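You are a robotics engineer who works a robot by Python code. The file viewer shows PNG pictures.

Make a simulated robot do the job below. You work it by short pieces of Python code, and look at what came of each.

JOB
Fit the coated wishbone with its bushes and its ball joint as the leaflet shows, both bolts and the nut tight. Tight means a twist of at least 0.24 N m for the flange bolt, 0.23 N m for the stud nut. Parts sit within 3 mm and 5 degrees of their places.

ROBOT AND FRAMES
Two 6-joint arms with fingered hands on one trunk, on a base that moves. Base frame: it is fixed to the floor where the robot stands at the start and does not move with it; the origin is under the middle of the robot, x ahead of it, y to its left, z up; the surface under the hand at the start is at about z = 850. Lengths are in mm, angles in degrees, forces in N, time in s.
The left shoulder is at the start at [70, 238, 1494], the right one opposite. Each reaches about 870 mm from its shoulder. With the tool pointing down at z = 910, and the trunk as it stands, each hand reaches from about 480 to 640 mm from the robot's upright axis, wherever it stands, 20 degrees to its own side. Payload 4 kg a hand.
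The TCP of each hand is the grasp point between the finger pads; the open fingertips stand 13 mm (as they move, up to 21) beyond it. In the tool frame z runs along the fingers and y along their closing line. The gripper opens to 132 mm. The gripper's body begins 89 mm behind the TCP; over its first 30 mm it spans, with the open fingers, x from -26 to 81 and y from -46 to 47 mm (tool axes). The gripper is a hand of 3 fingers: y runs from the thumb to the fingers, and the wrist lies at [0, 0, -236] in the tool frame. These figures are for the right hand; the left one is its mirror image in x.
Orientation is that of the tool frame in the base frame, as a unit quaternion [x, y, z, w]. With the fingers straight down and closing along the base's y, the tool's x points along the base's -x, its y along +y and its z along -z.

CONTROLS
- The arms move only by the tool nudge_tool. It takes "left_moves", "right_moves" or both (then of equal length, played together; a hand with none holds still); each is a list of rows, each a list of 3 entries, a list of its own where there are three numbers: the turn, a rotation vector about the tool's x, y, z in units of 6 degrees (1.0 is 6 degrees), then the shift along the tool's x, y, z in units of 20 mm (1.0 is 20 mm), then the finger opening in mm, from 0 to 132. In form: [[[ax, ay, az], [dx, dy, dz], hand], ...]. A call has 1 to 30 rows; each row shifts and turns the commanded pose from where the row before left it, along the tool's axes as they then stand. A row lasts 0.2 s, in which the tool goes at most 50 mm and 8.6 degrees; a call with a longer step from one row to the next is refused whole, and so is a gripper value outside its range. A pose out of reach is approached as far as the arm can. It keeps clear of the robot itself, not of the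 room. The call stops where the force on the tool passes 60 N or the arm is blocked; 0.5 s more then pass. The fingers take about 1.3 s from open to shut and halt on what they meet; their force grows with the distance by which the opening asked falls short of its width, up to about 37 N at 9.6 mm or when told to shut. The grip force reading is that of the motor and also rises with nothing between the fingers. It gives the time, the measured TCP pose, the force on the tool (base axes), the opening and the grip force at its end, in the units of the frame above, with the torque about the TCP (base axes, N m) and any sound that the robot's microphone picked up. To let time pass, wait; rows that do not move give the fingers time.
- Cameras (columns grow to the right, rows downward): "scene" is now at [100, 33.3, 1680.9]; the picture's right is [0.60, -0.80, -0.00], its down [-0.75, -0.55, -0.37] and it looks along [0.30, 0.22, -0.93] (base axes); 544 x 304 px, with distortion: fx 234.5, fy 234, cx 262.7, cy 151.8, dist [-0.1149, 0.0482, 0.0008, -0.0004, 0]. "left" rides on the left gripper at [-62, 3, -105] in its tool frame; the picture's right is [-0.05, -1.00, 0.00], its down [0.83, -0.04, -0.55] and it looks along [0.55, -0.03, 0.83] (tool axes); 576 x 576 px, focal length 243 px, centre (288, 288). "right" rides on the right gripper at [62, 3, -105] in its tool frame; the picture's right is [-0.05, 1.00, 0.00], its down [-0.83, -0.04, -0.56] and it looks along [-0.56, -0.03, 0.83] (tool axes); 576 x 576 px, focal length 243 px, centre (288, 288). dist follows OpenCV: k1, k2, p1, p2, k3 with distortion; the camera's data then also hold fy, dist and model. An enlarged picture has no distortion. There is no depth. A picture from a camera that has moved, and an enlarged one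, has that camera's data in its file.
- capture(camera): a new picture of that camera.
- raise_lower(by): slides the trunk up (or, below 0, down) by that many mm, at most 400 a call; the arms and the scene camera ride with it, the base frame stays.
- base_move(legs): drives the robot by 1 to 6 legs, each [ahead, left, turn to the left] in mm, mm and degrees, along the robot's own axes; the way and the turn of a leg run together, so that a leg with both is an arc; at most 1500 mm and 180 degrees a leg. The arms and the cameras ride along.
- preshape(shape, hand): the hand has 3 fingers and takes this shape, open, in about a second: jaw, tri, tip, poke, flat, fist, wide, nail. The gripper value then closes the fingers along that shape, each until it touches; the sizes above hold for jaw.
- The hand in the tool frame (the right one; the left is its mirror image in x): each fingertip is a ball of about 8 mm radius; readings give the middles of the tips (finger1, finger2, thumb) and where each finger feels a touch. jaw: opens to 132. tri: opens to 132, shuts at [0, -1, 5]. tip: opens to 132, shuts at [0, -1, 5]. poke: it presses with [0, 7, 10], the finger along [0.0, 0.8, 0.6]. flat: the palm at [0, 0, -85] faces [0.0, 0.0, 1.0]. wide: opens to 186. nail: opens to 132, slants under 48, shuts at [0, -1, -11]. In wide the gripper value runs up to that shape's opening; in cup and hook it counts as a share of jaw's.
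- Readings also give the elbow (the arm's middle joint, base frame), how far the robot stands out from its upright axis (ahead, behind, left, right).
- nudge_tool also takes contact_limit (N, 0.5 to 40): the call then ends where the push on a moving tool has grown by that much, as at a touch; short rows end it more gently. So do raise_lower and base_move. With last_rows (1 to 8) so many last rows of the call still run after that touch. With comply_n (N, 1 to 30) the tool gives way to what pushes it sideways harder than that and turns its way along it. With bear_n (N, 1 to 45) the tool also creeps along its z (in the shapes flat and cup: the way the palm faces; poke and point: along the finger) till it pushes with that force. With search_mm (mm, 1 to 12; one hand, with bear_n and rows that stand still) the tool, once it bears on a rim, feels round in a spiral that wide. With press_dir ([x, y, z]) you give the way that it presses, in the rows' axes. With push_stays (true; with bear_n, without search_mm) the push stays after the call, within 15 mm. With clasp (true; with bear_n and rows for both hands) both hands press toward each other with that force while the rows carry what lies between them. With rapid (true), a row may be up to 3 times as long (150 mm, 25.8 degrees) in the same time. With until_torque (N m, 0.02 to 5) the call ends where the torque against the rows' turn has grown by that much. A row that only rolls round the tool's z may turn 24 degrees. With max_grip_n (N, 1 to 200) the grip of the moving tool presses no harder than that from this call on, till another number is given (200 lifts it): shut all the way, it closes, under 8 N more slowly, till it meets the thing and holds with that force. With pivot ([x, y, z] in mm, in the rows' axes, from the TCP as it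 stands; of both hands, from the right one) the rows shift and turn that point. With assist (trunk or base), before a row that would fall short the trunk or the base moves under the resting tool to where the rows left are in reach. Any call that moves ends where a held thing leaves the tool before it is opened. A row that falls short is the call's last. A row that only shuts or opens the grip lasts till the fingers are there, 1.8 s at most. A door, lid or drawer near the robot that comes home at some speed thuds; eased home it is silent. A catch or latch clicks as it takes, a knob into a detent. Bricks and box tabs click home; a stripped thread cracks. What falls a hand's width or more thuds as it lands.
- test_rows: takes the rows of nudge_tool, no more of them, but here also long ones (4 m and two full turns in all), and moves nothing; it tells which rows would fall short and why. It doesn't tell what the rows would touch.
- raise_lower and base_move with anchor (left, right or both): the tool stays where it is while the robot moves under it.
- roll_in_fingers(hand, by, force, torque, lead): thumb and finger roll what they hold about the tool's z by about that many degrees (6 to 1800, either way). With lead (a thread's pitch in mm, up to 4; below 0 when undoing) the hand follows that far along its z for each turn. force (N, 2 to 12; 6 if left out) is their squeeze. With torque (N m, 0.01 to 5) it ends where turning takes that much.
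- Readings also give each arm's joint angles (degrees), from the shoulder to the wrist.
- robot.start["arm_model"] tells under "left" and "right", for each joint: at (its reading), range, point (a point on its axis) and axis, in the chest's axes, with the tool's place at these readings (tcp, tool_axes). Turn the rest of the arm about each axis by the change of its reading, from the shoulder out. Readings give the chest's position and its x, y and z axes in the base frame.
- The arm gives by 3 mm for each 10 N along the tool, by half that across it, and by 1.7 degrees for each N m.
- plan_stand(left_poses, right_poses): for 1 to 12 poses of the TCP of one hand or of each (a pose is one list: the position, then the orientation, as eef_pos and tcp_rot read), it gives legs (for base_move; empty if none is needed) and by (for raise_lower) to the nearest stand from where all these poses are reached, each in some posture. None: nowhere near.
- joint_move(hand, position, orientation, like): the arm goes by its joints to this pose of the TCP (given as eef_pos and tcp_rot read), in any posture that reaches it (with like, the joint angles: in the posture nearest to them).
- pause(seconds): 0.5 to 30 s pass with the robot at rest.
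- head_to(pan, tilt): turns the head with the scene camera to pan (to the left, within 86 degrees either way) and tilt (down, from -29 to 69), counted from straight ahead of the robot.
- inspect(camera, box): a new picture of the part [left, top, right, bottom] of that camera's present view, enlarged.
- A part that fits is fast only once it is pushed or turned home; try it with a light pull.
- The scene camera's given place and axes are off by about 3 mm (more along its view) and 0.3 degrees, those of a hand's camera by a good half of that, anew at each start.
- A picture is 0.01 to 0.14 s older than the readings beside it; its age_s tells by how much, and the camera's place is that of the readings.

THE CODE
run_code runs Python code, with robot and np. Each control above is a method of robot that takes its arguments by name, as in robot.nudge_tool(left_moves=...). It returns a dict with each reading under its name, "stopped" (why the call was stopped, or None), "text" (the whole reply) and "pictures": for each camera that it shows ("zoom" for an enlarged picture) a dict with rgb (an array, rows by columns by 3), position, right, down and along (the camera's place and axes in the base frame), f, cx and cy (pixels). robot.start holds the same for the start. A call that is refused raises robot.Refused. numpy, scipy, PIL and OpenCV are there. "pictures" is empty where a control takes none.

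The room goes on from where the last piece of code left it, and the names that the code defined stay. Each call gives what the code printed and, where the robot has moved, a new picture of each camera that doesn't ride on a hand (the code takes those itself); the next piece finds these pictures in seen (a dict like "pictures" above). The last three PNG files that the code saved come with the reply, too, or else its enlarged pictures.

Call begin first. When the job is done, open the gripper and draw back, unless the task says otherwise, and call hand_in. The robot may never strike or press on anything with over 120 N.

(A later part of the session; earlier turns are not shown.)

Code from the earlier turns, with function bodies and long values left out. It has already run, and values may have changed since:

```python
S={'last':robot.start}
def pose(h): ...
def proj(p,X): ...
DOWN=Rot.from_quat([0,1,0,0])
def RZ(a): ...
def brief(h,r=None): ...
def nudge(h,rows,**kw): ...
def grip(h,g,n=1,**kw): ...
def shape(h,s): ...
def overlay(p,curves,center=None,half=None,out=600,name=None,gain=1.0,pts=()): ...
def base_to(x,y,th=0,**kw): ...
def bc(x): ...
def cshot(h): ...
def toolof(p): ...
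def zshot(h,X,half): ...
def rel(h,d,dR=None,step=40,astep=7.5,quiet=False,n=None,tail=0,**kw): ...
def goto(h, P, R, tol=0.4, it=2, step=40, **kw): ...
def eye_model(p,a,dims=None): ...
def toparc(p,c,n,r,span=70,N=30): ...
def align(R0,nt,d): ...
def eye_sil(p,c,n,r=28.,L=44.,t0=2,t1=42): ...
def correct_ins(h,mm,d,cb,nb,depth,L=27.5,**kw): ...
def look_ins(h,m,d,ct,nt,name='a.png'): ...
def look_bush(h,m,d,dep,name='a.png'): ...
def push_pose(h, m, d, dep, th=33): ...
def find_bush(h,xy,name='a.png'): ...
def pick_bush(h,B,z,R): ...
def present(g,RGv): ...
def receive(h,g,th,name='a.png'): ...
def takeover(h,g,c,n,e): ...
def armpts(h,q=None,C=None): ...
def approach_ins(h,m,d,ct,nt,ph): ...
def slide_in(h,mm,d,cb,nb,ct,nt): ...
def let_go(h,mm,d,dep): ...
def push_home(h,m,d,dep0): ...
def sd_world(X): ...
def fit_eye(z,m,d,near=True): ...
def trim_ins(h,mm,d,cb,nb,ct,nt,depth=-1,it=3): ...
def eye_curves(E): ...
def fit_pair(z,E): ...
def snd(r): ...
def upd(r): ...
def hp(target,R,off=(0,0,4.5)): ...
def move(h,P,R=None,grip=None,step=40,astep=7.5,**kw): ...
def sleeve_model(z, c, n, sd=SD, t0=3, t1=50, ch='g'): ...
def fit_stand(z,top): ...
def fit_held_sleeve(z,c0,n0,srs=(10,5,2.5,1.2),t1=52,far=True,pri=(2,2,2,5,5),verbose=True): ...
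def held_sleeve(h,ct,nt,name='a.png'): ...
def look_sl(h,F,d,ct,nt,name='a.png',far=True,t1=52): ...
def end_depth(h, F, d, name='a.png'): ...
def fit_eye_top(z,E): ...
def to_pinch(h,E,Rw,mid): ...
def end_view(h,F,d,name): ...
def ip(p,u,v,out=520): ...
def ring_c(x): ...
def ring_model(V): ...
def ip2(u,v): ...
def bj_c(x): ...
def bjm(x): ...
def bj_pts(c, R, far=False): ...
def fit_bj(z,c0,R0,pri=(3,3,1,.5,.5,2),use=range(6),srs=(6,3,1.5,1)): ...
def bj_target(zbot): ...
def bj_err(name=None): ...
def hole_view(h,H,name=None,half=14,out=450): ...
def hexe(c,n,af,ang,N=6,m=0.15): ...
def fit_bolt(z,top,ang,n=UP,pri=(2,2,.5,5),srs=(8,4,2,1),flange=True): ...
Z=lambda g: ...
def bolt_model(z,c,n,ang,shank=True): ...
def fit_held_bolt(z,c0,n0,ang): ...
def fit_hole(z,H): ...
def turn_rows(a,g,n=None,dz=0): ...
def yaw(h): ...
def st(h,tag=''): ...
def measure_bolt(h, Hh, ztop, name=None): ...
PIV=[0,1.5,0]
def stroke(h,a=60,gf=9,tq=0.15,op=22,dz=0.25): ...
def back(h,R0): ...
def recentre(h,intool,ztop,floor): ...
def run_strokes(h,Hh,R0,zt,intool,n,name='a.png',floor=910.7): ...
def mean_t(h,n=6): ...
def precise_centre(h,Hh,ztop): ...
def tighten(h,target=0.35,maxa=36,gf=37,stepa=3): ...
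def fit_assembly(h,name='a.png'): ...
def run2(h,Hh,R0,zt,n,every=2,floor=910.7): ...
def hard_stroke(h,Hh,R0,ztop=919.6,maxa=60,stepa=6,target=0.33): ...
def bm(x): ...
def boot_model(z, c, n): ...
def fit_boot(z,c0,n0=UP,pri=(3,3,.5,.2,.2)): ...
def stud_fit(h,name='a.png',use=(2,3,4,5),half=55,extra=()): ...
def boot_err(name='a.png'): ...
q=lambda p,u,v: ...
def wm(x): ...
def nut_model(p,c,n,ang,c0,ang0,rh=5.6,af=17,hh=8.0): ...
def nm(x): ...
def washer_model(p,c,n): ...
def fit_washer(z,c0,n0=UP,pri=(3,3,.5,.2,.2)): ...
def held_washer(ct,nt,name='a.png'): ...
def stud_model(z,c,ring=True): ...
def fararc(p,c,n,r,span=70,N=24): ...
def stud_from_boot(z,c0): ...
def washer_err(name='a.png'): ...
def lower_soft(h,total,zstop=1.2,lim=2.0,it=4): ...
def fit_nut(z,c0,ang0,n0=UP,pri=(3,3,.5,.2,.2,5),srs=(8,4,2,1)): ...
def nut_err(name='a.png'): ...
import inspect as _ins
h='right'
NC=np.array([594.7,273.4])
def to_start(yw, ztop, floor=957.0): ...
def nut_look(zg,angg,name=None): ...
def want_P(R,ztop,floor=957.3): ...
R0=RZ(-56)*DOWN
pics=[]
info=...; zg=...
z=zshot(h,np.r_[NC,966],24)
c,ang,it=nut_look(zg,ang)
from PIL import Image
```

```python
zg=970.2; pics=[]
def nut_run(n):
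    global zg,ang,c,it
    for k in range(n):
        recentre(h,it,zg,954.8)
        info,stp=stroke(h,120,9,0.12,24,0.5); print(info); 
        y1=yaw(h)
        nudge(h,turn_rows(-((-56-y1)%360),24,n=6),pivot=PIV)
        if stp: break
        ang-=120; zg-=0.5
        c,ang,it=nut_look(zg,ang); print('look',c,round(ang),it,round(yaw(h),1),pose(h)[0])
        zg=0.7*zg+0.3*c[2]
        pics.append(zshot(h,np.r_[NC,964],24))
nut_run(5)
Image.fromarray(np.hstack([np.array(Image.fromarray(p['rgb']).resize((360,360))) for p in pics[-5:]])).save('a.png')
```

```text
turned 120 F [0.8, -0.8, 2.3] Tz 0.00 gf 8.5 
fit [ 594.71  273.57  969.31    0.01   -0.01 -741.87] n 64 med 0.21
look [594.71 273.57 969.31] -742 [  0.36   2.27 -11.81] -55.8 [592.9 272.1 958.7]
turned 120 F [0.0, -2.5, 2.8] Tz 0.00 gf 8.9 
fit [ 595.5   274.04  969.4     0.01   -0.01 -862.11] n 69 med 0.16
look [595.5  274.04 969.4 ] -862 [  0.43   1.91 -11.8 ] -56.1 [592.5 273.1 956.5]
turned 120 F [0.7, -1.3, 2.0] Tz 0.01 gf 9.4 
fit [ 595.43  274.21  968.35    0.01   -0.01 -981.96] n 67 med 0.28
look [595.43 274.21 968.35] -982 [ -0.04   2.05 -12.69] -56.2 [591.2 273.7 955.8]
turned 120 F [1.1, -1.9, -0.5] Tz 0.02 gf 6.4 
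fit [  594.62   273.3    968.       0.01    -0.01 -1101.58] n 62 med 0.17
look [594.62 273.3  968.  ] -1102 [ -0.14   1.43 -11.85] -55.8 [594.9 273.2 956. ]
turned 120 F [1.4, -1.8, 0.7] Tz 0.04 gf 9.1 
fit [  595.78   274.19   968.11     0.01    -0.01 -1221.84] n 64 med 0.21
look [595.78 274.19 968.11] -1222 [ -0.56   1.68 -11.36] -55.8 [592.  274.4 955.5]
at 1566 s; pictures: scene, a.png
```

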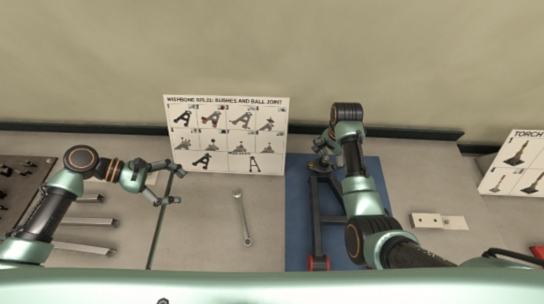

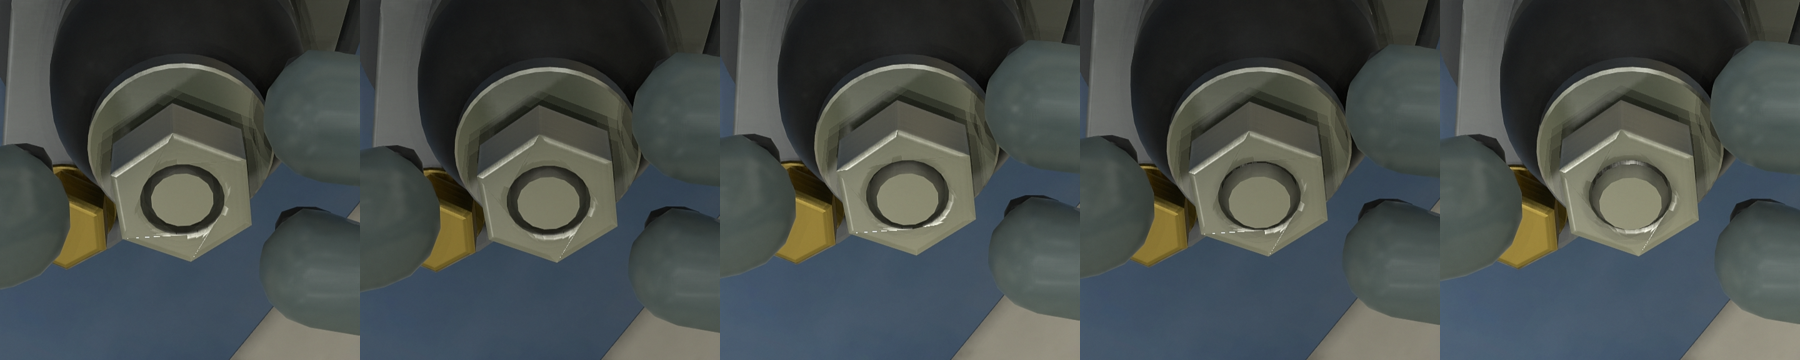

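```python
nut_run(4)
Image.fromarray(np.hstack([np.array(Image.fromarray(p['rgb']).resize((400,400))) for p in pics[-4:]])).save('a.png')
```

```text
turned 120 F [1.5, -2.2, 2.4] Tz 0.02 gf 8.7 
fit [  595.66   275.51   967.34     0.      -0.   -1342.4 ] n 66 med 0.27
look [595.66 275.51 967.34] -1342 [ -0.3    2.12 -11.5 ] -55.9 [592.3 273.3 956.4]
turned 120 F [0.4, -1.2, 3.2] Tz 0.00 gf 8.9 
fit [  593.89   273.95   967.16    -0.       0.   -1466.03] n 63 med 0.31
look [593.89 273.95 967.16] -1466 [ -0.81   1.57 -12.57] -55.7 [593.  272.9 954.3]
turned 120 F [0.0, -0.8, 0.2] Tz 0.02 gf 6.8 
fit [  593.97   274.12   966.33     0.01     0.   -1580.97] n 65 med 0.24
look [593.97 274.12 966.33] -1581 [ -0.28   0.79 -12.44] -55.4 [593.7 273.9 954. ]
turned 120 F [-1.0, -2.3, 3.8] Tz 0.04 gf 8.6 
fit [  594.7    273.86   966.62     0.       0.   -1701.53] n 53 med 0.3
look [594.7  273.86 966.62] -1702 [ -0.02   0.59 -10.78] -55.5 [593.8 273.9 954.9]
at 1594 s; pictures: scene, a.png
```

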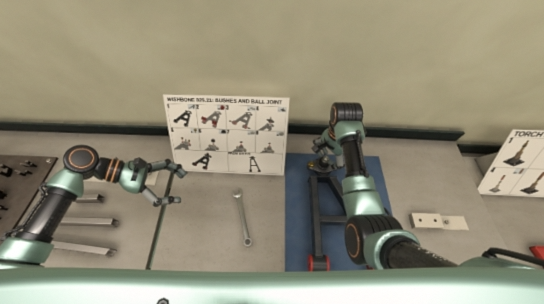

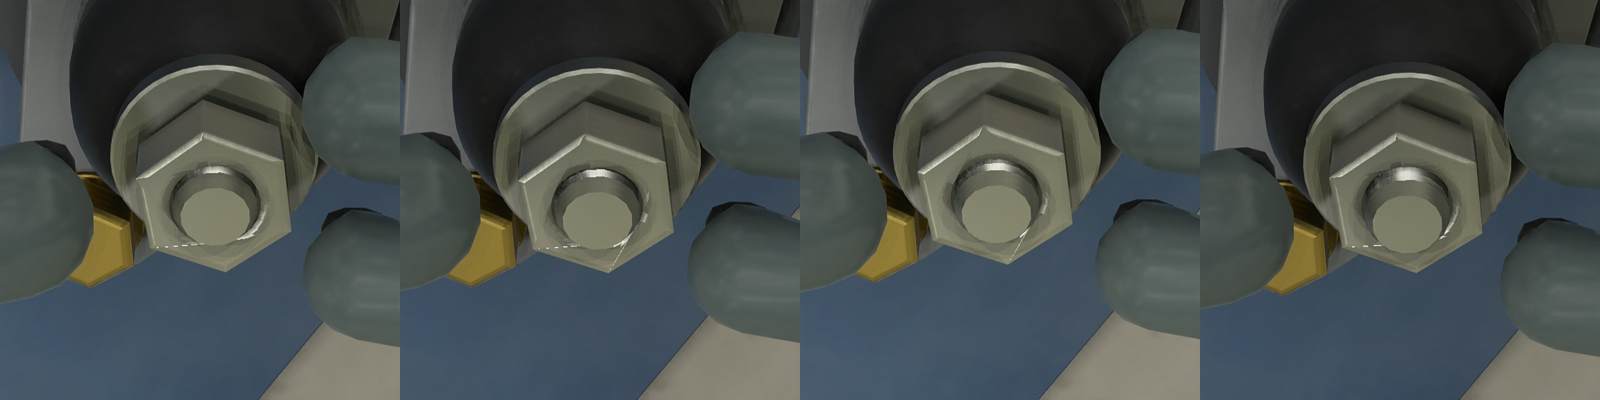

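```python
nut_run(3)
z=zshot(h,np.r_[NC,962],24); pics.append(z)
Image.fromarray(np.hstack([np.array(Image.fromarray(p['rgb']).resize((400,400))) for p in pics[-4:]])).save('a.png')
print(zg)
```

```text
turned 120 F [4.1, 0.1, 1.0] Tz 0.05 gf 9.3 
fit [  594.69   273.13   966.22     0.      -0.   -1824.18] n 61 med 0.34
look [594.69 273.13 966.22] -1824 [ -0.33   2.1  -12.45] -55.8 [592.6 273.1 953.4]
turned 120 F [1.9, -1.2, 3.2] Tz 0.00 gf 8.9 
fit [  594.86   274.29   965.98    -0.       0.   -1944.95] n 60 med 0.31
look [594.86 274.29 965.98] -1945 [  0.69   1.43 -11.86] -55.5 [594.4 273.  954.7]
turned 120 F [1.9, -1.5, 3.6] Tz 0.01 gf 9.0 
fit [  595.5    274.45   965.41    -0.      -0.   -2065.69] n 59 med 0.34
look [595.5  274.45 965.41] -2066 [  0.32   1.69 -12.4 ] -55.7 [593.  272.4 953.6]
965.1164862680918
at 1616 s; pictures: scene, a.png
```

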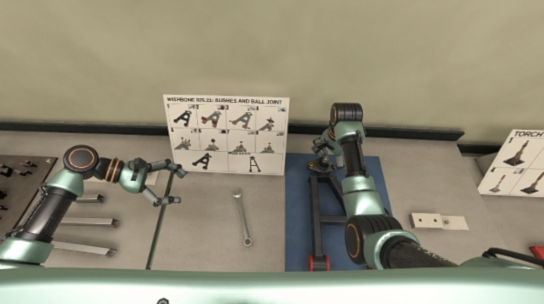

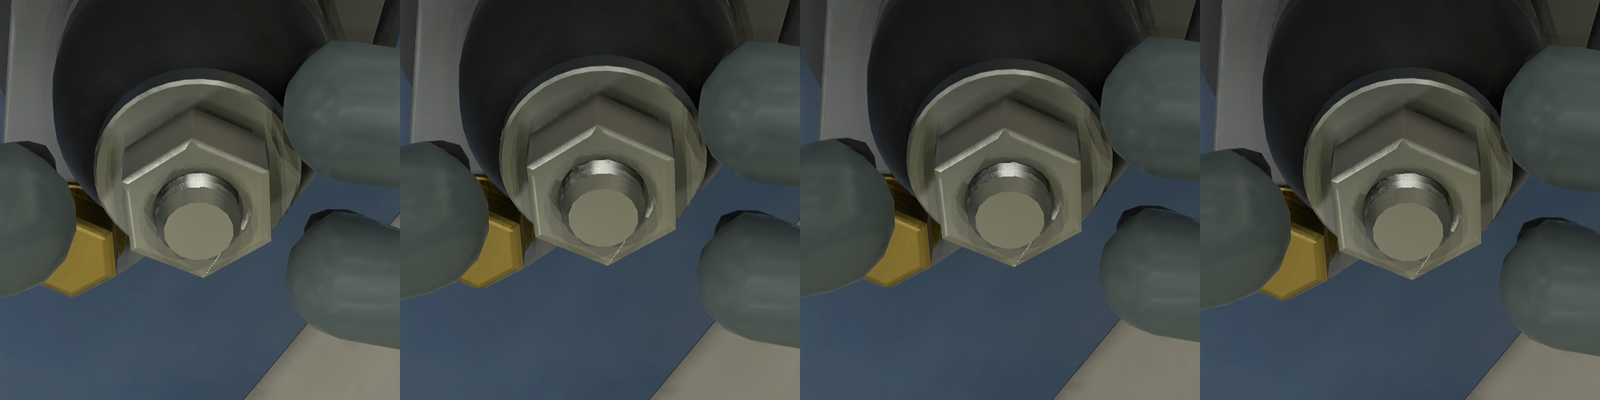

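```python
def fine_stroke(gf=14,total=120,stepa=15,target=0.12):
    t0=mean_t(h,5)
    grip(h,0,max_grip_n=gf); a=0; hit=False
    while a<total:
        nudge(h,turn_rows(stepa,0,n=2,dz=stepa/240),pivot=PIV); a+=stepa
        t=mean_t(h,3)-t0
        print(a,'Tz %.2f'%t,S[h+'_ft_force'],S[h+'_grip_force'],S[h+'_finger_gap'])
        if t>target: hit=True; break
    grip(h,24)
    return a,hit
recentre(h,it,965.2,954.3)
a,hit=fine_stroke(); print(a,hit)
c,ang2,it=nut_look(964.8,ang-a,'b.png'); print(c,ang2-ang,it); ang=ang2
```

```text
15 Tz 0.15 [-0.8, 2.0, -0.8] 13.8 7.0
15 True
fit [  594.71   273.6    965.3      0.      -0.01 -2069.05] n 68 med 0.25
[594.71 273.6  965.3 ] -3.361162765857898 [ -0.7    1.4  -10.72]
at 1622 s; pictures: scene, b.png
```

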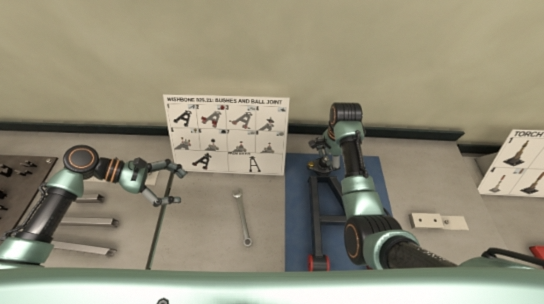

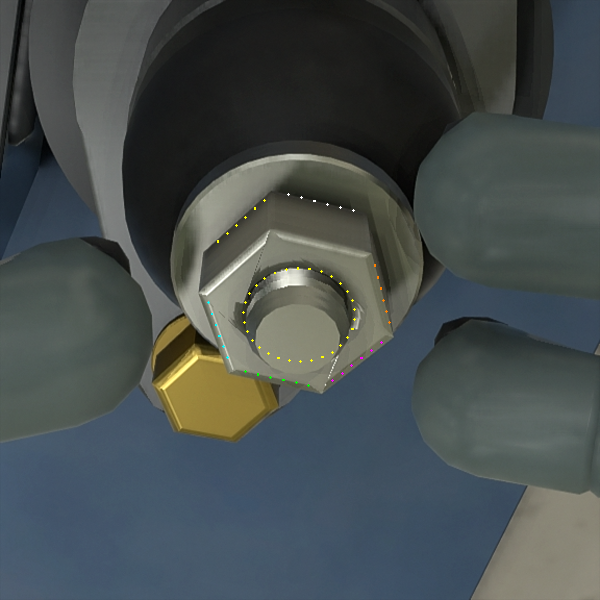

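```python
def set_for_tight(lead=7):
    global c,ang,it
    yw=ang-90+lead; y=yaw(h); yw=yw-60*round((yw+55)/60)
    d=(y-yw+180)%360-180
    nudge(h,turn_rows(d,24,n=max(2,int(abs(d)//15)+1)),pivot=PIV)
    c,ang,it=nut_look(965.1,ang); print('look',c,ang,it,yaw(h))
    recentre(h,it,965.2,954.3)
    c,ang,it=nut_look(965.1,ang); print('look',c,ang,it,yaw(h))
set_for_tight()
a0=ang
best=tighten(h,target=0.33,maxa=32,gf=37,stepa=4)
grip(h,24)
c,ang,it=nut_look(965.0,ang-8,'b.png'); print(c,ang-a0,it,best)
```

```text
fit [  594.06   274.25   965.53    -0.      -0.   -2068.56] n 57 med 0.34
look [594.06 274.25 965.53] -2068.5578758085176 [ -0.01   0.69 -10.71] -51.951705916781336
fit [  594.24   273.96   965.69    -0.       0.01 -2068.55] n 62 med 0.38
look [594.24 273.96 965.69] -2068.55353855461 [ -0.35   0.65 -10.87] -51.951705916781336
gripped t 1627.5 P [593.4 273.3 956.7] yaw -52.4 F [0.7, 0.0, 2.6] Tz -0.03 gap 5.6 gf 37.2 
[[6.7, 5.9, -2.2], [-7.3, 4.8, -3.3], [-3.6, -7.4, -4.8]] t0 0.01
4 yaw -55.9 Tz 0.05 [0.1, 2.3, 2.5] 37.0 4.9
8 yaw -60.0 Tz 0.14 [1.7, 1.7, 1.7] 36.8 4.9
12 yaw -63.9 Tz 0.19 [2.7, 1.3, 2.4] 37.1 4.9
16 yaw -67.8 Tz 0.17 [3.0, 0.9, 2.5] 37.4 4.8
20 yaw -71.7 Tz 0.22 [2.6, 1.5, 2.7] 36.9 4.6
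24 yaw -75.5 Tz 0.21 [3.1, 0.6, 2.1] 36.8 4.9
28 yaw -79.8 Tz 0.26 [2.5, -0.6, 1.2] 36.7 4.8
32 yaw -83.7 Tz 0.26 [2.2, 0.8, 2.0] 37.2 4.9
fit [  593.74   273.66   965.34     0.      -0.01 -2089.93] n 59 med 0.26
[593.74 273.66 965.34] -21.373431034153327 [ -0.22   1.77 -10.08] 0.26
at 1641 s; pictures: scene, b.png
```

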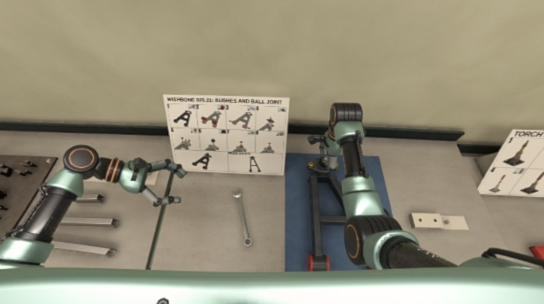

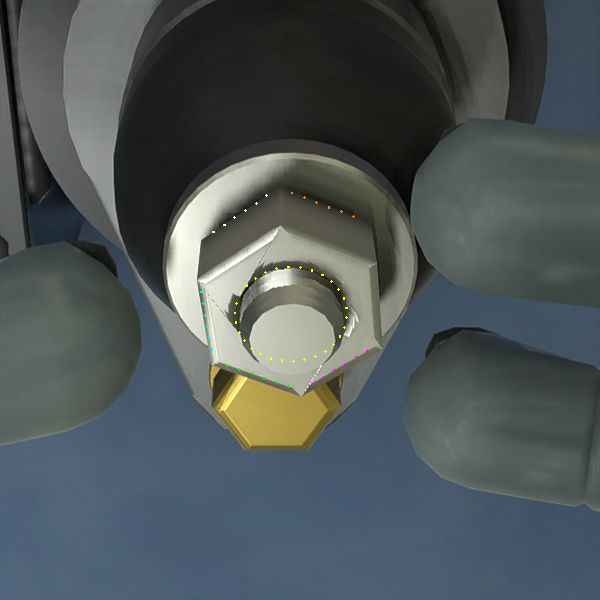

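```python
set_for_tight()
a0=ang
best=tighten(h,target=0.34,maxa=40,gf=37,stepa=4)
grip(h,24)
c,ang,it=nut_look(965.0,ang-15,'b.png'); print(c,ang-a0,it,best)
```

```text
fit [  595.57   273.48   964.75     0.      -0.01 -2091.82] n 60 med 0.26
look [595.57 273.48 964.75] -2091.8169566409215 [ -1.01   1.28 -10.24] -73.07469870352402
fit [  593.85   273.47   965.35    -0.      -0.01 -2090.69] n 63 med 0.27
look [593.85 273.47 965.35] -2090.6900761032275 [-0.7   1.17 -9.61] -73.16650310840546
gripped t 1646.5 P [594.3 272.4 955.9] yaw -73.2 F [0.7, -0.6, 1.3] Tz -0.05 gap 6.1 gf 36.7 
[[7.8, 7.4, -2.6], [-6.7, 5.4, -4.3], [-2.9, -8.1, -5.5]] t0 -0.00
4 yaw -76.8 Tz 0.03 [2.5, -0.9, 2.2] 37.2 5.7
8 yaw -80.8 Tz 0.14 [0.9, 1.3, -0.4] 37.0 5.2
12 yaw -84.4 Tz 0.27 [2.5, 1.3, -0.1] 37.0 5.1
16 yaw -88.2 Tz 0.28 [0.0, 0.9, -1.0] 36.9 5.2
20 yaw -92.6 Tz 0.25 [2.1, 2.6, 0.4] 36.9 4.8
24 yaw -96.2 Tz 0.28 [1.3, 2.4, 1.5] 36.7 4.8
28 yaw -100.6 Tz 0.18 [2.2, 2.9, 1.3] 37.4 4.7
32 yaw -104.7 Tz 0.08 [1.1, 4.3, 1.7] 36.9 4.3
36 yaw -108.6 Tz 0.06 [1.1, 2.7, 2.2] 37.0 3.6
40 yaw -112.8 Tz 0.07 [-0.2, 3.0, 2.2] 37.5 2.7
fit [  594.12   274.07   965.66     0.01    -0.01 -2095.83] n 55 med 0.33
[594.12 274.07 965.66] -5.140359299931333 [-0.62  0.95 -9.23] 0.2753333333333334
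at 1664 s; pictures: scene, b.png
```

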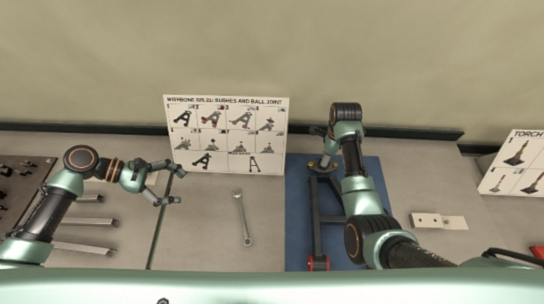

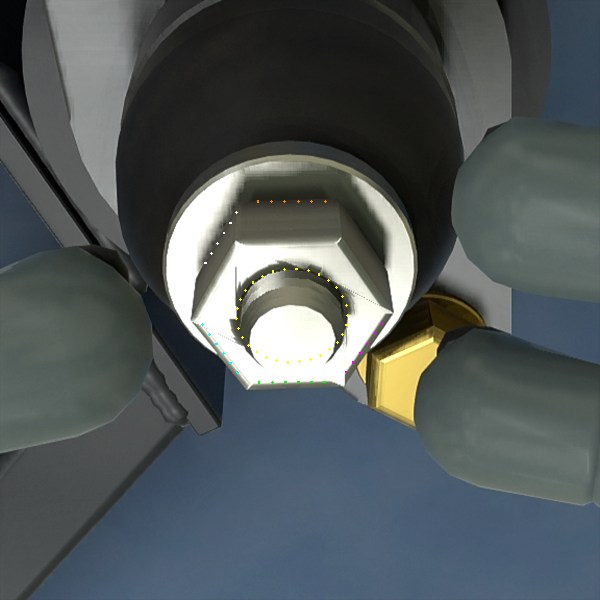

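```python
set_for_tight(lead=9)
dz=it[2]+11.4
print('dz',dz)
if dz>0.6: nudge(h,[[[0,0,0],[it[0]*.7/20,(it[1]-1.5)*.7/20,dz/20],24.0]],contact_limit=4)
c,ang,it=nut_look(965.2,ang); print('look',c,ang,it,yaw(h),pose(h)[0])
a0=ang
def tighten2(target=0.34,maxa=36,stepa=3):
    t0=mean_t(h,8)
    grip(h,0,max_grip_n=10); grip(h,0,max_grip_n=37); upd(robot.pause(seconds=.5)); st(h,'gripped'); print(S.get(h+'_touch'),'t0 %.2f'%t0)
    a=0;best=0
    while a<maxa:
        nudge(h,turn_rows(stepa,0,n=1),pivot=PIV); a+=stepa
        t=mean_t(h,5)-t0; best=max(best,t)
        print(a,'yaw %.1f'%yaw(h),'Tz %.3f'%t,S[h+'_ft_force'],S[h+'_finger_gap'])
        if t>target: print('held %.3f'%(mean_t(h,8)-t0)); break
        if best>0.2 and t<best-0.06: break
    return best
best=tighten2()
grip(h,24)
c,ang,it=nut_look(965.0,ang-5,'b.png'); print(c,ang-a0,it,best)
```

```text
fit [  594.06   273.35   964.51     0.      -0.01 -2093.37] n 66 med 0.35
look [594.06 273.35 964.51] -2093.3728478182006 [  0.71   0.84 -10.91] -76.60388153114076
fit [  594.19   273.48   964.52     0.      -0.01 -2093.38] n 66 med 0.3
look [594.19 273.48 964.52] -2093.379266252443 [  0.8    1.   -10.93] -76.60388153114076
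dz 0.4722701554132893
fit [  594.2    273.5    964.53     0.      -0.01 -2093.55] n 69 med 0.25
look [594.2  273.5  964.53] -2093.5496992491044 [  0.82   1.01 -10.93] -76.60388153114076 [593.2 273.5 955.1]
gripped t 1670.3 P [593.3 273.4 955.2] yaw -76.8 F [1.1, -0.8, 1.3] Tz -0.07 gap 5.4 gf 37.5 
[[7.4, 6.1, -2.9], [-6.9, 5.6, -3.3], [-3.1, -7.5, -5.0]] t0 0.00
3 yaw -79.9 Tz 0.046 [-0.3, 0.1, 2.2] 5.1
6 yaw -82.6 Tz 0.104 [2.9, 1.3, 1.2] 5.0
9 yaw -85.4 Tz 0.230 [2.9, 1.7, 2.7] 5.0
12 yaw -88.2 Tz 0.288 [3.0, 2.8, 1.8] 5.0
15 yaw -91.1 Tz 0.266 [2.5, 2.1, 1.7] 5.1
18 yaw -94.1 Tz 0.272 [3.2, 2.9, 2.7] 5.0
21 yaw -97.2 Tz 0.260 [3.3, 2.7, 1.9] 5.0
24 yaw -100.1 Tz 0.242 [3.2, 1.6, 2.5] 5.3
27 yaw -103.2 Tz 0.168 [3.3, 4.9, -0.1] 4.6
fit [  595.01   273.09   965.26    -0.       0.01 -2094.93] n 59 med 0.22
[595.01 273.09 965.26] -1.3837638289728602 [-1.67  0.12 -9.44] 0.28825000000000006
at 1691 s; pictures: scene, b.png
```

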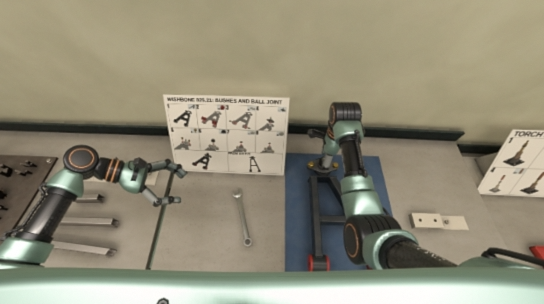

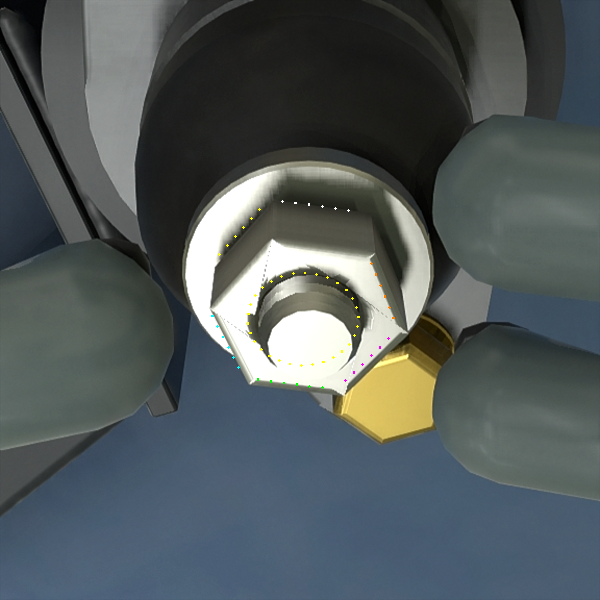

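```python
rel(h,[0,0,35])
shape(h,'tip'); grip(h,30); print(S['right_fingertips'],S['right_finger_gap'])
yw=ang-90+7; yw=yw-60*round((yw+75)/60); R0=RZ(yw)*DOWN
goto(h,np.r_[NC,980]-R0.apply([0,0,0]),R0)
c,ang,it=nut_look(965.1,ang,'b.png'); print('look',c,ang,it,yaw(h),pose(h)[0])
print(S['right_fingertips'])
```

```text
right t 1691.4 pos [592.2 274.1 991.2] z [ 0.  0. -1.] y [ 0.97 -0.24  0.  ] F [-0.3, 0.1, -0.6] T [0.0, 0.03, 0.01] gap 24.5 gf 0.1 q [21.5, -2.2, 0.0, 83.1, -2.1, -104.5, 18.1] 
[[12.0, 21.4, 4.8], [-10.9, 21.2, 4.6], [-0.3, -21.9, 4.7]] 26.1
right t 1697.1 pos [596.1 272.3 980.3] z [-0.  0. -1.] y [ 0.98  0.21 -0.  ] F [-0.2, -0.5, 0.4] T [0.01, 0.0, -0.02] gap 28.9 gf 0.1 q [22.0, -1.9, 0.0, 80.5, -1.7, -102.7, -7.4] 
fit [  593.76   274.27   964.95    -0.      -0.   -2095.62] n 66 med 0.28
look [593.76 274.27 964.95] -2095.622891739206 [ 1.59 -1.04 14.79] -78.07081038500068 [596.1 272.3 980.3]
[[11.7, 21.7, 6.2], [-11.7, 22.8, 5.0], [0.2, -24.0, 3.5]]
at 1697 s; pictures: scene, b.png
```

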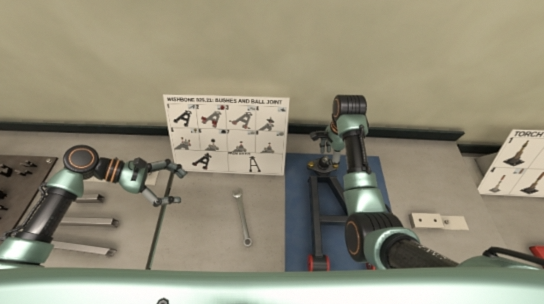

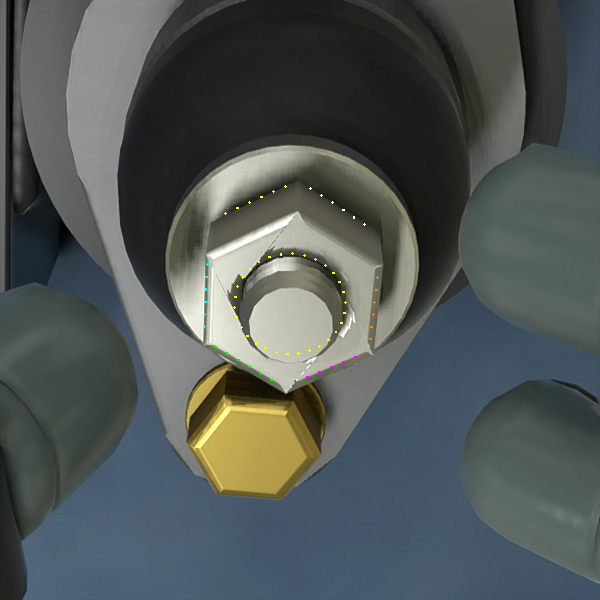

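```python
e=it-np.array([0,1.3,3.2])
nudge(h,[[[0,0,0],(e/20/3).tolist(),30.0]]*3,contact_limit=3); brief(h)
c,ang,it=nut_look(965.1,ang); print('look',c,ang,it,yaw(h),pose(h)[0])
e=it-np.array([0,1.3,3.2])
if np.linalg.norm(e)>0.8: nudge(h,[[[0,0,0],(e*.8/20).tolist(),30.0]],contact_limit=3)
c,ang,it=nut_look(965.1,ang); print('look',c,ang,it,yaw(h),pose(h)[0])
grip(h,0,max_grip_n=10); st(h,'10N'); print(S.get('right_touch'),S['right_fingertips'])
z=zshot(h,np.r_[NC,962],32)
```

```text
right t 1698.1 pos [592.4 274.9 968.9] z [-0.01 -0.   -1.  ] y [ 0.98  0.21 -0.01] F [1.3, 0.8, -0.2] T [-0.01, 0.04, -0.02] gap 28.9 gf 0.1 q [21.3, -2.2, 0.0, 79.6, -2.0, -101.0, -7.3] 
fit [  594.35   273.75   964.69    -0.      -0.   -2094.64] n 68 med 0.32
look [594.35 273.75 964.69] -2094.641926550962 [-1.57  1.45  3.94] -78.07093111247315 [592.4 274.9 968.9]
fit [  592.94   274.28   964.62    -0.      -0.01 -2094.59] n 67 med 0.31
look [592.94 274.28 964.62] -2094.5867053216602 [0.2  1.46 4.39] -78.07081038500068 [593.2 272.7 968.1]
10N t 1700.1 P [593.  272.  969.6] yaw -78.1 F [0.4, 0.4, 0.8] Tz -0.01 gap 9.0 gf 6.4 
[[7.1, 11.1, 13.7], [-6.0, 9.7, 11.9], [-0.5, -7.8, 5.0]] [[12.3, 14.1, 6.0], [-12.1, 11.8, 5.1], [-0.3, -14.7, 3.9]]
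at 1700 s; pictures: scene, 2730_zoom.png, 2734_zoom.png, 2738_zoom.png
```

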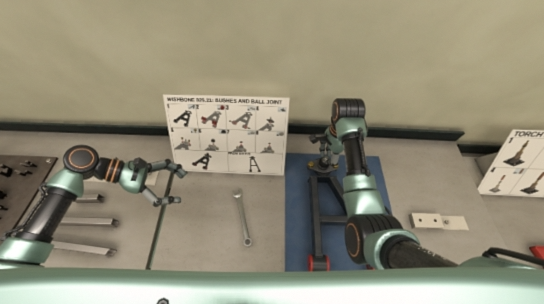

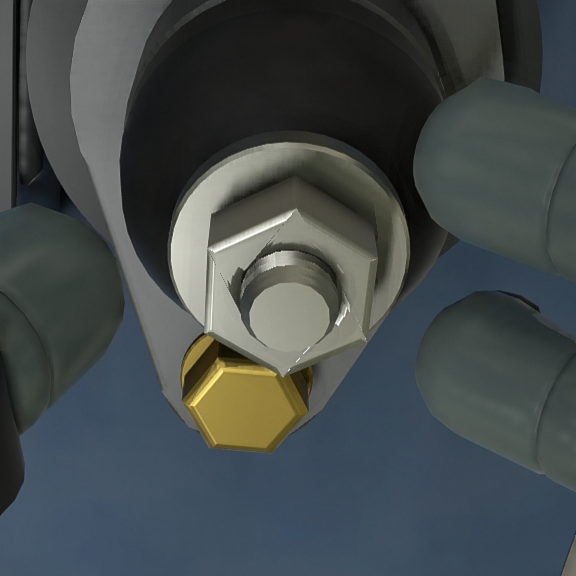

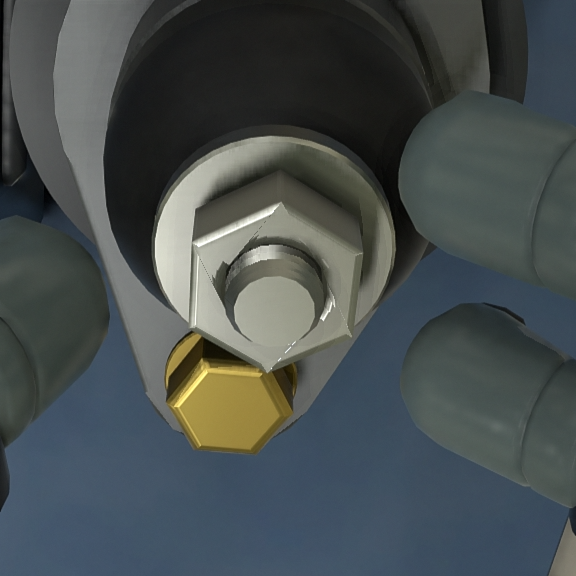

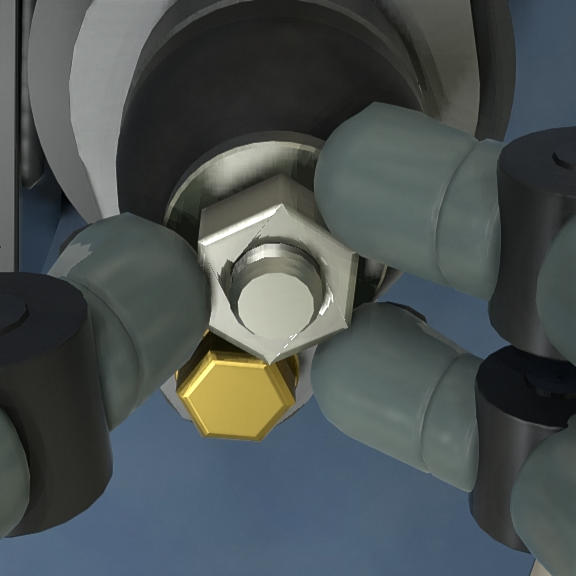

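```python
a0=ang
best=tighten2(target=0.40,maxa=24,stepa=3)
print(S.get('right_touch'))
grip(h,30)
c,ang,it=nut_look(965.0,ang-4,'b.png'); print(c,ang-a0,it,best)
```

```text
gripped t 1704.1 P [591.3 273.4 969.5] yaw -78.1 F [0.9, -0.5, 1.4] Tz -0.02 gap 4.0 gf 37.1 
None t0 -0.04
3 yaw -78.1 Tz 0.049 [-3.7, -2.1, 11.5] 0.0
6 yaw -80.9 Tz 0.077 [-2.6, -1.1, 10.4] 0.0
9 yaw -84.0 Tz 0.039 [-2.4, -1.0, 10.6] 0.0
12 yaw -86.8 Tz 0.067 [-2.0, -2.0, 10.0] 0.0
15 yaw -89.8 Tz 0.055 [-2.6, -2.1, 10.3] 0.0
18 yaw -92.9 Tz 0.065 [-2.4, -2.0, 10.5] 0.0
21 yaw -95.8 Tz 0.071 [-1.8, -2.1, 9.6] 0.0
24 yaw -98.8 Tz 0.081 [-2.4, -1.8, 9.6] 0.0
None
fit [  594.67   273.68   965.12    -0.       0.   -2094.68] n 61 med 0.29
[594.67 273.68 965.12] -0.09557325810101247 [ 0.32 -5.5  16.85] 0.08125
at 1727 s; pictures: scene, b.png
```

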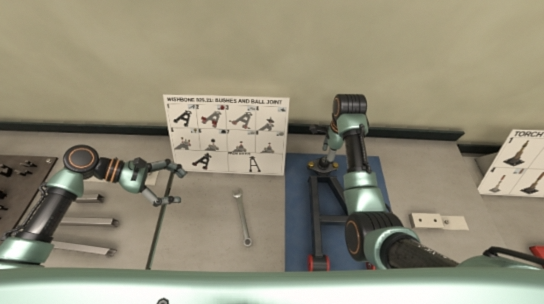

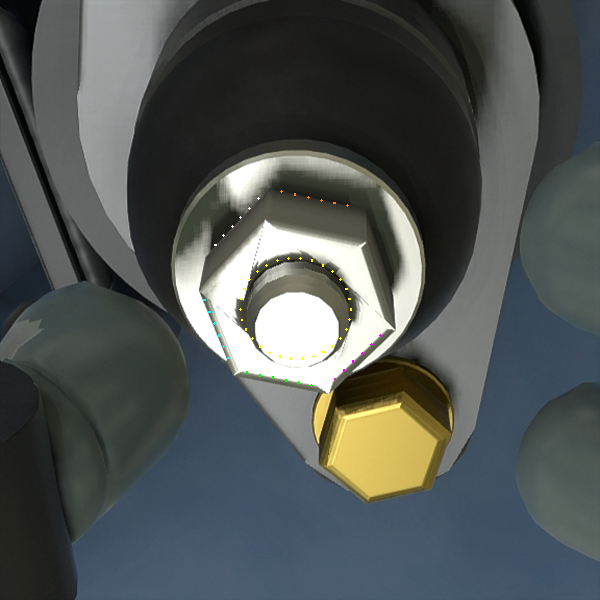

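```python
rel(h,[0,0,25])
shape(h,'nail'); grip(h,24)
def nail_try(xo,lead,zt=-11.2,target=0.34):
    global c,ang,it
    yw=ang-90+lead; yw=yw-60*round((yw+75)/60); R0=RZ(yw)*DOWN
    P=np.r_[NC+[-.2,.3],965.0]-R0.apply([xo,1.3,zt])
    if pose(h)[0][2]>P[2]+8:
        goto(h,P+[0,0,8],R0)
        c,ang,it=nut_look(965.0,ang); e=it-np.array([xo,1.3,zt])
        nudge(h,[[[0,0,0],(e/20/3).tolist(),24.0]]*3,contact_limit=3)
    else:
        d=(yaw(h)-yw+180)%360-180
        nudge(h,turn_rows(d,24,n=3),pivot=PIV)
    for i in range(2):
        c,ang,it=nut_look(965.0,ang); e=it-np.array([xo,1.3,zt]); print('e',e)
        if np.linalg.norm(e)>0.8: nudge(h,[[[0,0,0],(e*.8/20).tolist(),24.0]],contact_limit=3)
        else: break
    a0=ang; best=tighten2(target=target,maxa=33,stepa=3); print(S.get('right_touch'))
    grip(h,24)
    c,ang,it=nut_look(965.0,ang-2,'b.png'); print(c,'turned',ang-a0,it,best)
nail_try(2.0,5)
```

```text
right t 1727.8 pos [592.  273.9 994.6] z [ 0.  0. -1.] y [ 0.99 -0.16  0.  ] F [-0.5, -0.3, -0.1] T [-0.01, -0.04, 0.0] gap 29.3 gf 0.0 q [21.8, -2.3, 0.0, 83.6, -2.2, -105.3, 13.3] 
right t 1733.7 pos [592.5 270.6 962.3] z [-0.  0. -1.] y [0.98 0.18 0.  ] F [-0.7, -1.0, 0.4] T [-0.03, 0.01, 0.0] gap 23.7 gf 0.0 q [20.8, -1.7, 0.0, 79.0, -1.5, -99.7, -5.6] 
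fit [  593.91   274.61   964.71    -0.      -0.01 -2094.66] n 65 med 0.23
fit [  594.23   273.99   964.71    -0.      -0.   -2094.61] n 65 med 0.26
e [ 0.42 -0.18 -0.18]
gripped t 1739.3 P [592.  269.3 954.1] yaw -80.0 F [-3.9, -1.3, 2.2] Tz -0.14 gap 4.0 gf 37.1 
[[7.6, 11.8, -5.4], None, [-1.1, -5.7, -8.9]] t0 -0.00
3 yaw -82.9 Tz -0.060 [-5.7, -1.9, 2.8] 1.1
6 yaw -85.4 Tz -0.018 [-5.9, -2.6, 4.5] 0.8
9 yaw -88.4 Tz 0.101 [-5.6, -0.9, 5.0] 1.0
12 yaw -91.5 Tz 0.156 [-5.7, -0.1, 5.4] 0.2
15 yaw -94.1 Tz 0.205 [-6.4, -1.1, 5.2] 0.3
18 yaw -97.1 Tz 0.213 [-6.0, -0.4, 5.0] 0.2
21 yaw -100.1 Tz 0.261 [-5.8, -2.4, 5.2] 0.5
24 yaw -103.3 Tz 0.145 [-5.5, 0.5, 4.2] 0.5
[[6.8, 12.3, -4.3], None, [1.2, -5.9, -6.3]]
fit [  594.73   274.38   965.03     0.      -0.01 -2094.65] n 57 med 0.26
[594.73 274.38 965.03] turned -0.03821641961349087 [  2.6    2.47 -11.68] 0.2605
at 1758 s; pictures: scene, b.png
```

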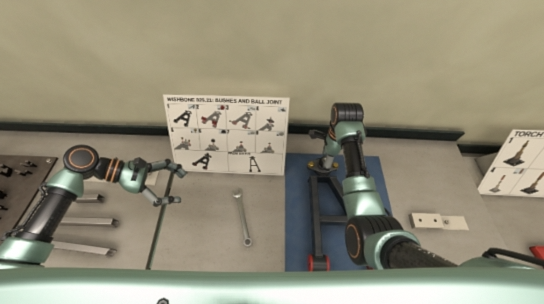

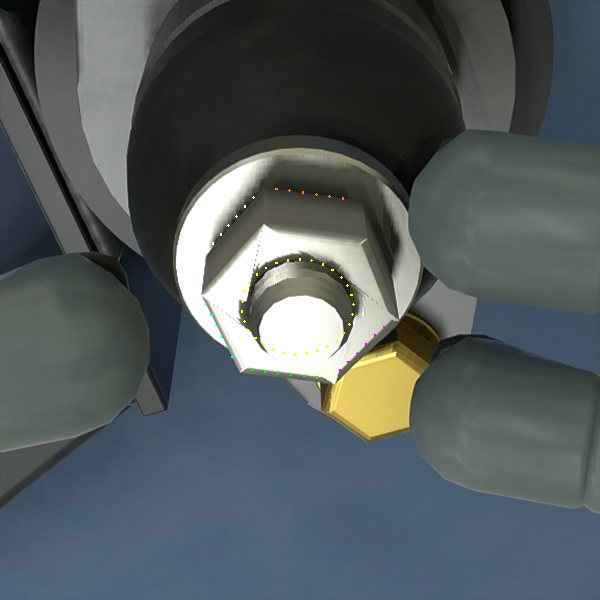

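```python
nail_try(-1.8,7)
```

```text
fit [  594.46   273.07   965.2     -0.      -0.   -2094.6 ] n 65 med 0.27
e [3.21 0.55 0.07]
fit [  595.09   274.74   964.1     -0.      -0.01 -2094.25] n 67 med 0.36
e [ 0.41  0.5  -0.03]
gripped t 1764.3 P [592.7 275.  954.7] yaw -78.1 F [-0.2, 1.4, 0.8] Tz -0.04 gap 11.4 gf 36.7 
[[7.5, 11.1, -1.8], [-6.5, 10.5, -6.2], [-3.8, -7.2, -5.7]] t0 -0.00
3 yaw -80.4 Tz 0.052 [-0.8, 4.0, 1.2] 11.1
6 yaw -83.8 Tz 0.090 [-1.2, 2.8, 2.7] 7.9
9 yaw -86.3 Tz 0.236 [-1.9, 4.8, 1.5] 7.4
12 yaw -89.7 Tz 0.116 [-4.0, 4.3, 2.5] 7.0
[[7.4, 1.7, -5.9], [-7.2, 9.9, -4.3], [0.9, -6.4, -5.9]]
fit [  593.78   273.15   965.36    -0.      -0.   -2094.89] n 61 med 0.38
[593.78 273.15 965.36] turned -0.6416923594329091 [-2.88  1.99 -9.1 ] 0.23575
at 1775 s; pictures: scene, b.png
```

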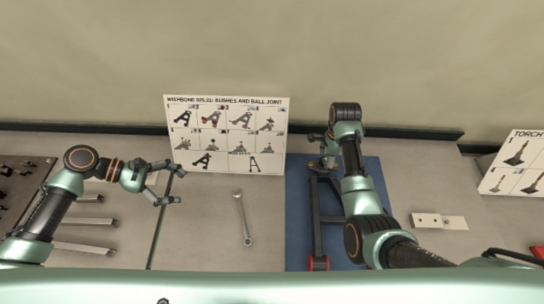

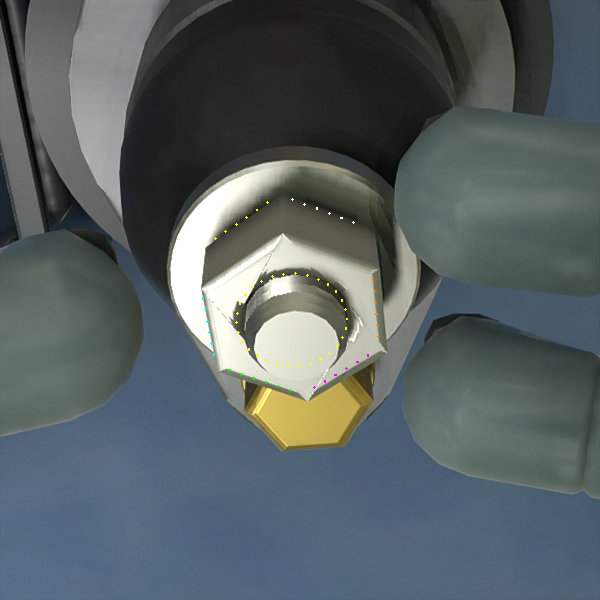

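```python
def brisk(lead=10,zt=-11.3):
    global c,ang,it
    yw=ang-90+lead; yw=yw-60*round((yw+75)/60)
    d=(yaw(h)-yw+180)%360-180
    nudge(h,turn_rows(d,24,n=3),pivot=PIV)
    for i in range(3):
        c,ang,it=nut_look(965.0,ang); e=it-np.array([0,1.3,zt])
        if np.linalg.norm(e)>0.7: nudge(h,[[[0,0,0],(e*.8/20).tolist(),24.0]],contact_limit=3)
        else: break
    print('e',e)
    a0=ang; t0=mean_t(h,6)
    grip(h,0,max_grip_n=10); grip(h,0,max_grip_n=37)
    r=nudge(h,turn_rows(15,0,n=2),pivot=PIV,until_torque=0.4); T=[S['right_ft_torque'][2]-t0]
    for i in range(5): nudge(h,[Z(0)]); T.append(S['right_ft_torque'][2]-t0)
    print(np.round(T,2),S['right_ft_force'],r['stopped'])
    r=nudge(h,turn_rows(7,0,n=1),pivot=PIV,until_torque=0.15); T=[S['right_ft_torque'][2]-t0]
    for i in range(5): nudge(h,[Z(0)]); T.append(S['right_ft_torque'][2]-t0)
    print(np.round(T,2),S['right_ft_force'],r['stopped'])
    grip(h,24)
    c,ang,it=nut_look(965.0,ang-2,'b.png'); print(c,'turned',ang-a0,ang)
brisk(); brisk(13)
```

```text
fit [  594.79   274.24   964.83    -0.      -0.01 -2094.56] n 63 med 0.18
fit [  594.76   272.65   965.18    -0.01    -0.   -2094.93] n 66 med 0.26
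e [-0.29 -0.39  0.2 ]
[0.32 0.27 0.29 0.34 0.3  0.32] [3.4, 0.3, 0.3] None
[0.33 0.33 0.33 0.3  0.33 0.29] [2.5, 1.7, 0.4] None
fit [  594.78   274.48   965.      -0.       0.   -2095.07] n 63 med 0.25
[594.78 274.48 965.  ] turned -0.1429295201523928 -2095.070437513756
fit [  595.4    273.14   965.24    -0.      -0.   -2094.21] n 64 med 0.21
fit [  593.82   273.71   965.19     0.      -0.01 -2094.83] n 64 med 0.21
fit [  594.67   274.36   964.59    -0.      -0.   -2094.6 ] n 64 med 0.26
e [-0.38 -0.71  0.01]
[0.32 0.34 0.28 0.26 0.3  0.34] [-0.7, -1.4, 2.8] None
[0.32 0.36 0.36 0.36 0.34 0.34] [0.5, -2.3, 3.1] None
fit [  593.88   274.46   964.92     0.      -0.01 -2104.1 ] n 66 med 0.25
[593.88 274.46 964.92] turned -9.500863293363182 -2104.0973155867523
at 1797 s; pictures: scene, b.png
```

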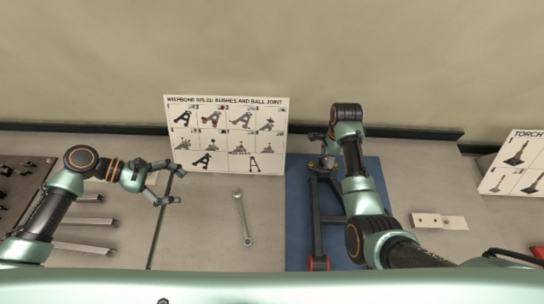

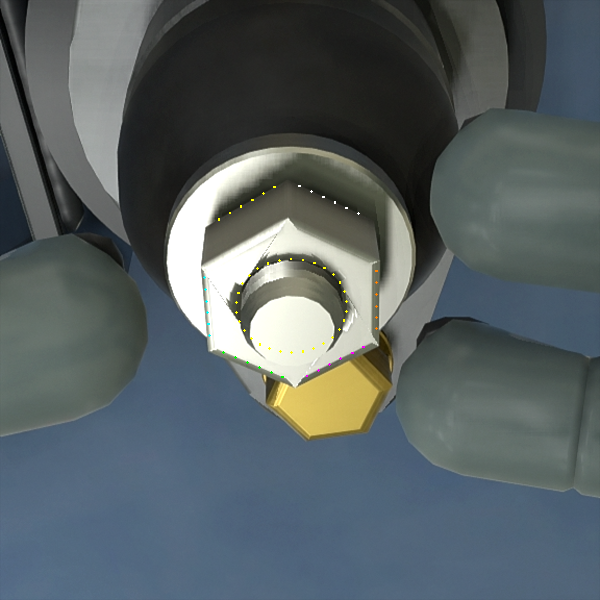

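```python
rel(h,[0,0,45])
shape(h,'jaw'); grip(h,70)
move(h,np.array([560,262,1020.]),RZ(-90)*DOWN)
p=cshot(h); Image.fromarray(p['rgb']).save('a.png')
z=zshot(h,np.array([594.5,274,935]),70); Image.fromarray(z['rgb']).save('b.png')
s=robot.capture(camera='scene')['pictures']['scene']
z2=robot.inspect(camera='scene',box=[160,90,290,180])['pictures']['zoom']; Image.fromarray(z2['rgb']).save('c.png')
```

```text
right t 1798.0 pos [593.4 271.7 998.4] z [-0. -0. -1.] y [ 1.   -0.07 -0.  ] F [0.3, -0.6, -0.4] T [0.0, -0.01, 0.0] gap 24.3 gf 0.0 q [21.9, -2.1, 0.0, 84.1, -2.0, -106.0, 8.5] 
right t 1801.7 pos [ 560.1  263.1 1020.6] z [ 0. -0. -1.] y [1. 0. 0.] F [-0.7, -0.2, 0.0] T [0.0, 0.01, -0.04] gap 69.8 gf 0.1 q [16.8, -1.1, 0.0, 95.7, -1.3, -112.3, 3.9] 
at 1802 s; pictures: scene, a.png, b.png, c.png
```

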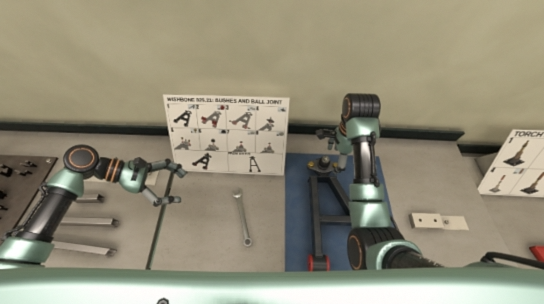

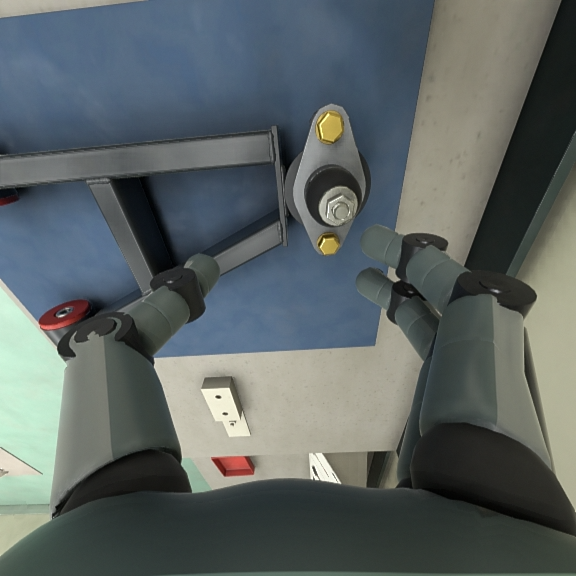

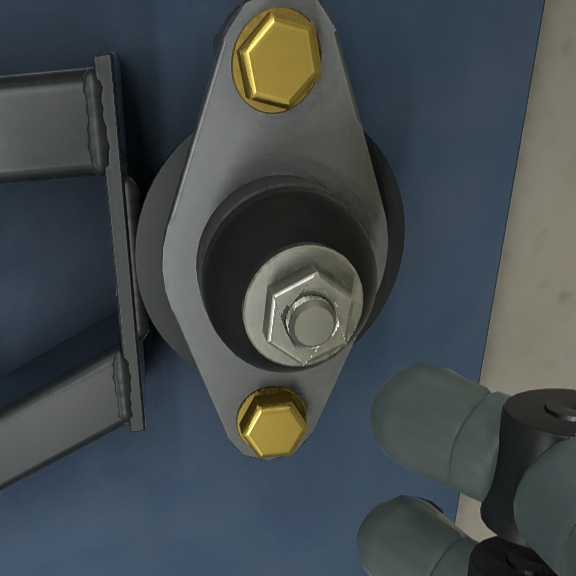

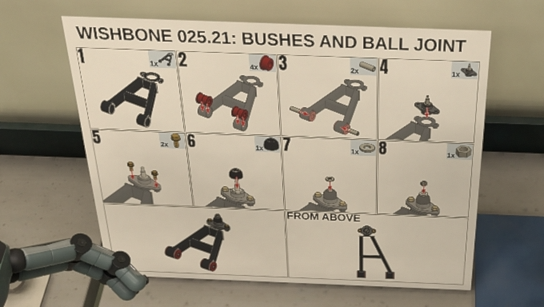

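```python
move(h,np.array([540,250,1090.]),RZ(-90)*DOWN)
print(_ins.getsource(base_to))
base_to(-200,420,0)
base_to(-200,205,0)
brief('left'); brief('right')
upd(robot.head_to(pan=0,tilt=58))
s=robot.capture(camera='scene')['pictures']['scene']
a=proj(s,np.array([430,230,880.])); print(a)
z2=robot.inspect(camera='scene',box=[int(a[0]-95),int(a[1]-55),int(a[0]+95),int(a[1]+65)])['pictures']['zoom']; Image.fromarray(z2['rgb']).save('c.png')
```

```text
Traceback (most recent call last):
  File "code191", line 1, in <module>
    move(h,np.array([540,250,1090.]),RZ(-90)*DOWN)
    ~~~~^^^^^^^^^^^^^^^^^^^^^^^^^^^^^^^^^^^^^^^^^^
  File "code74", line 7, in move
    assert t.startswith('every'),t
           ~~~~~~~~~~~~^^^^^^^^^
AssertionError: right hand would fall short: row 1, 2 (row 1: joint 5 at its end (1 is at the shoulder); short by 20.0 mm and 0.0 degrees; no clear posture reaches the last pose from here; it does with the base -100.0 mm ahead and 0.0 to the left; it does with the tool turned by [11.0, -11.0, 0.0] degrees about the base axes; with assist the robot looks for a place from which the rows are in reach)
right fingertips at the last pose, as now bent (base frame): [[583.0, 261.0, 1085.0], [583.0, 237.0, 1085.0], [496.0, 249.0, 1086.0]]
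at 1802 s; pictures: scene
```

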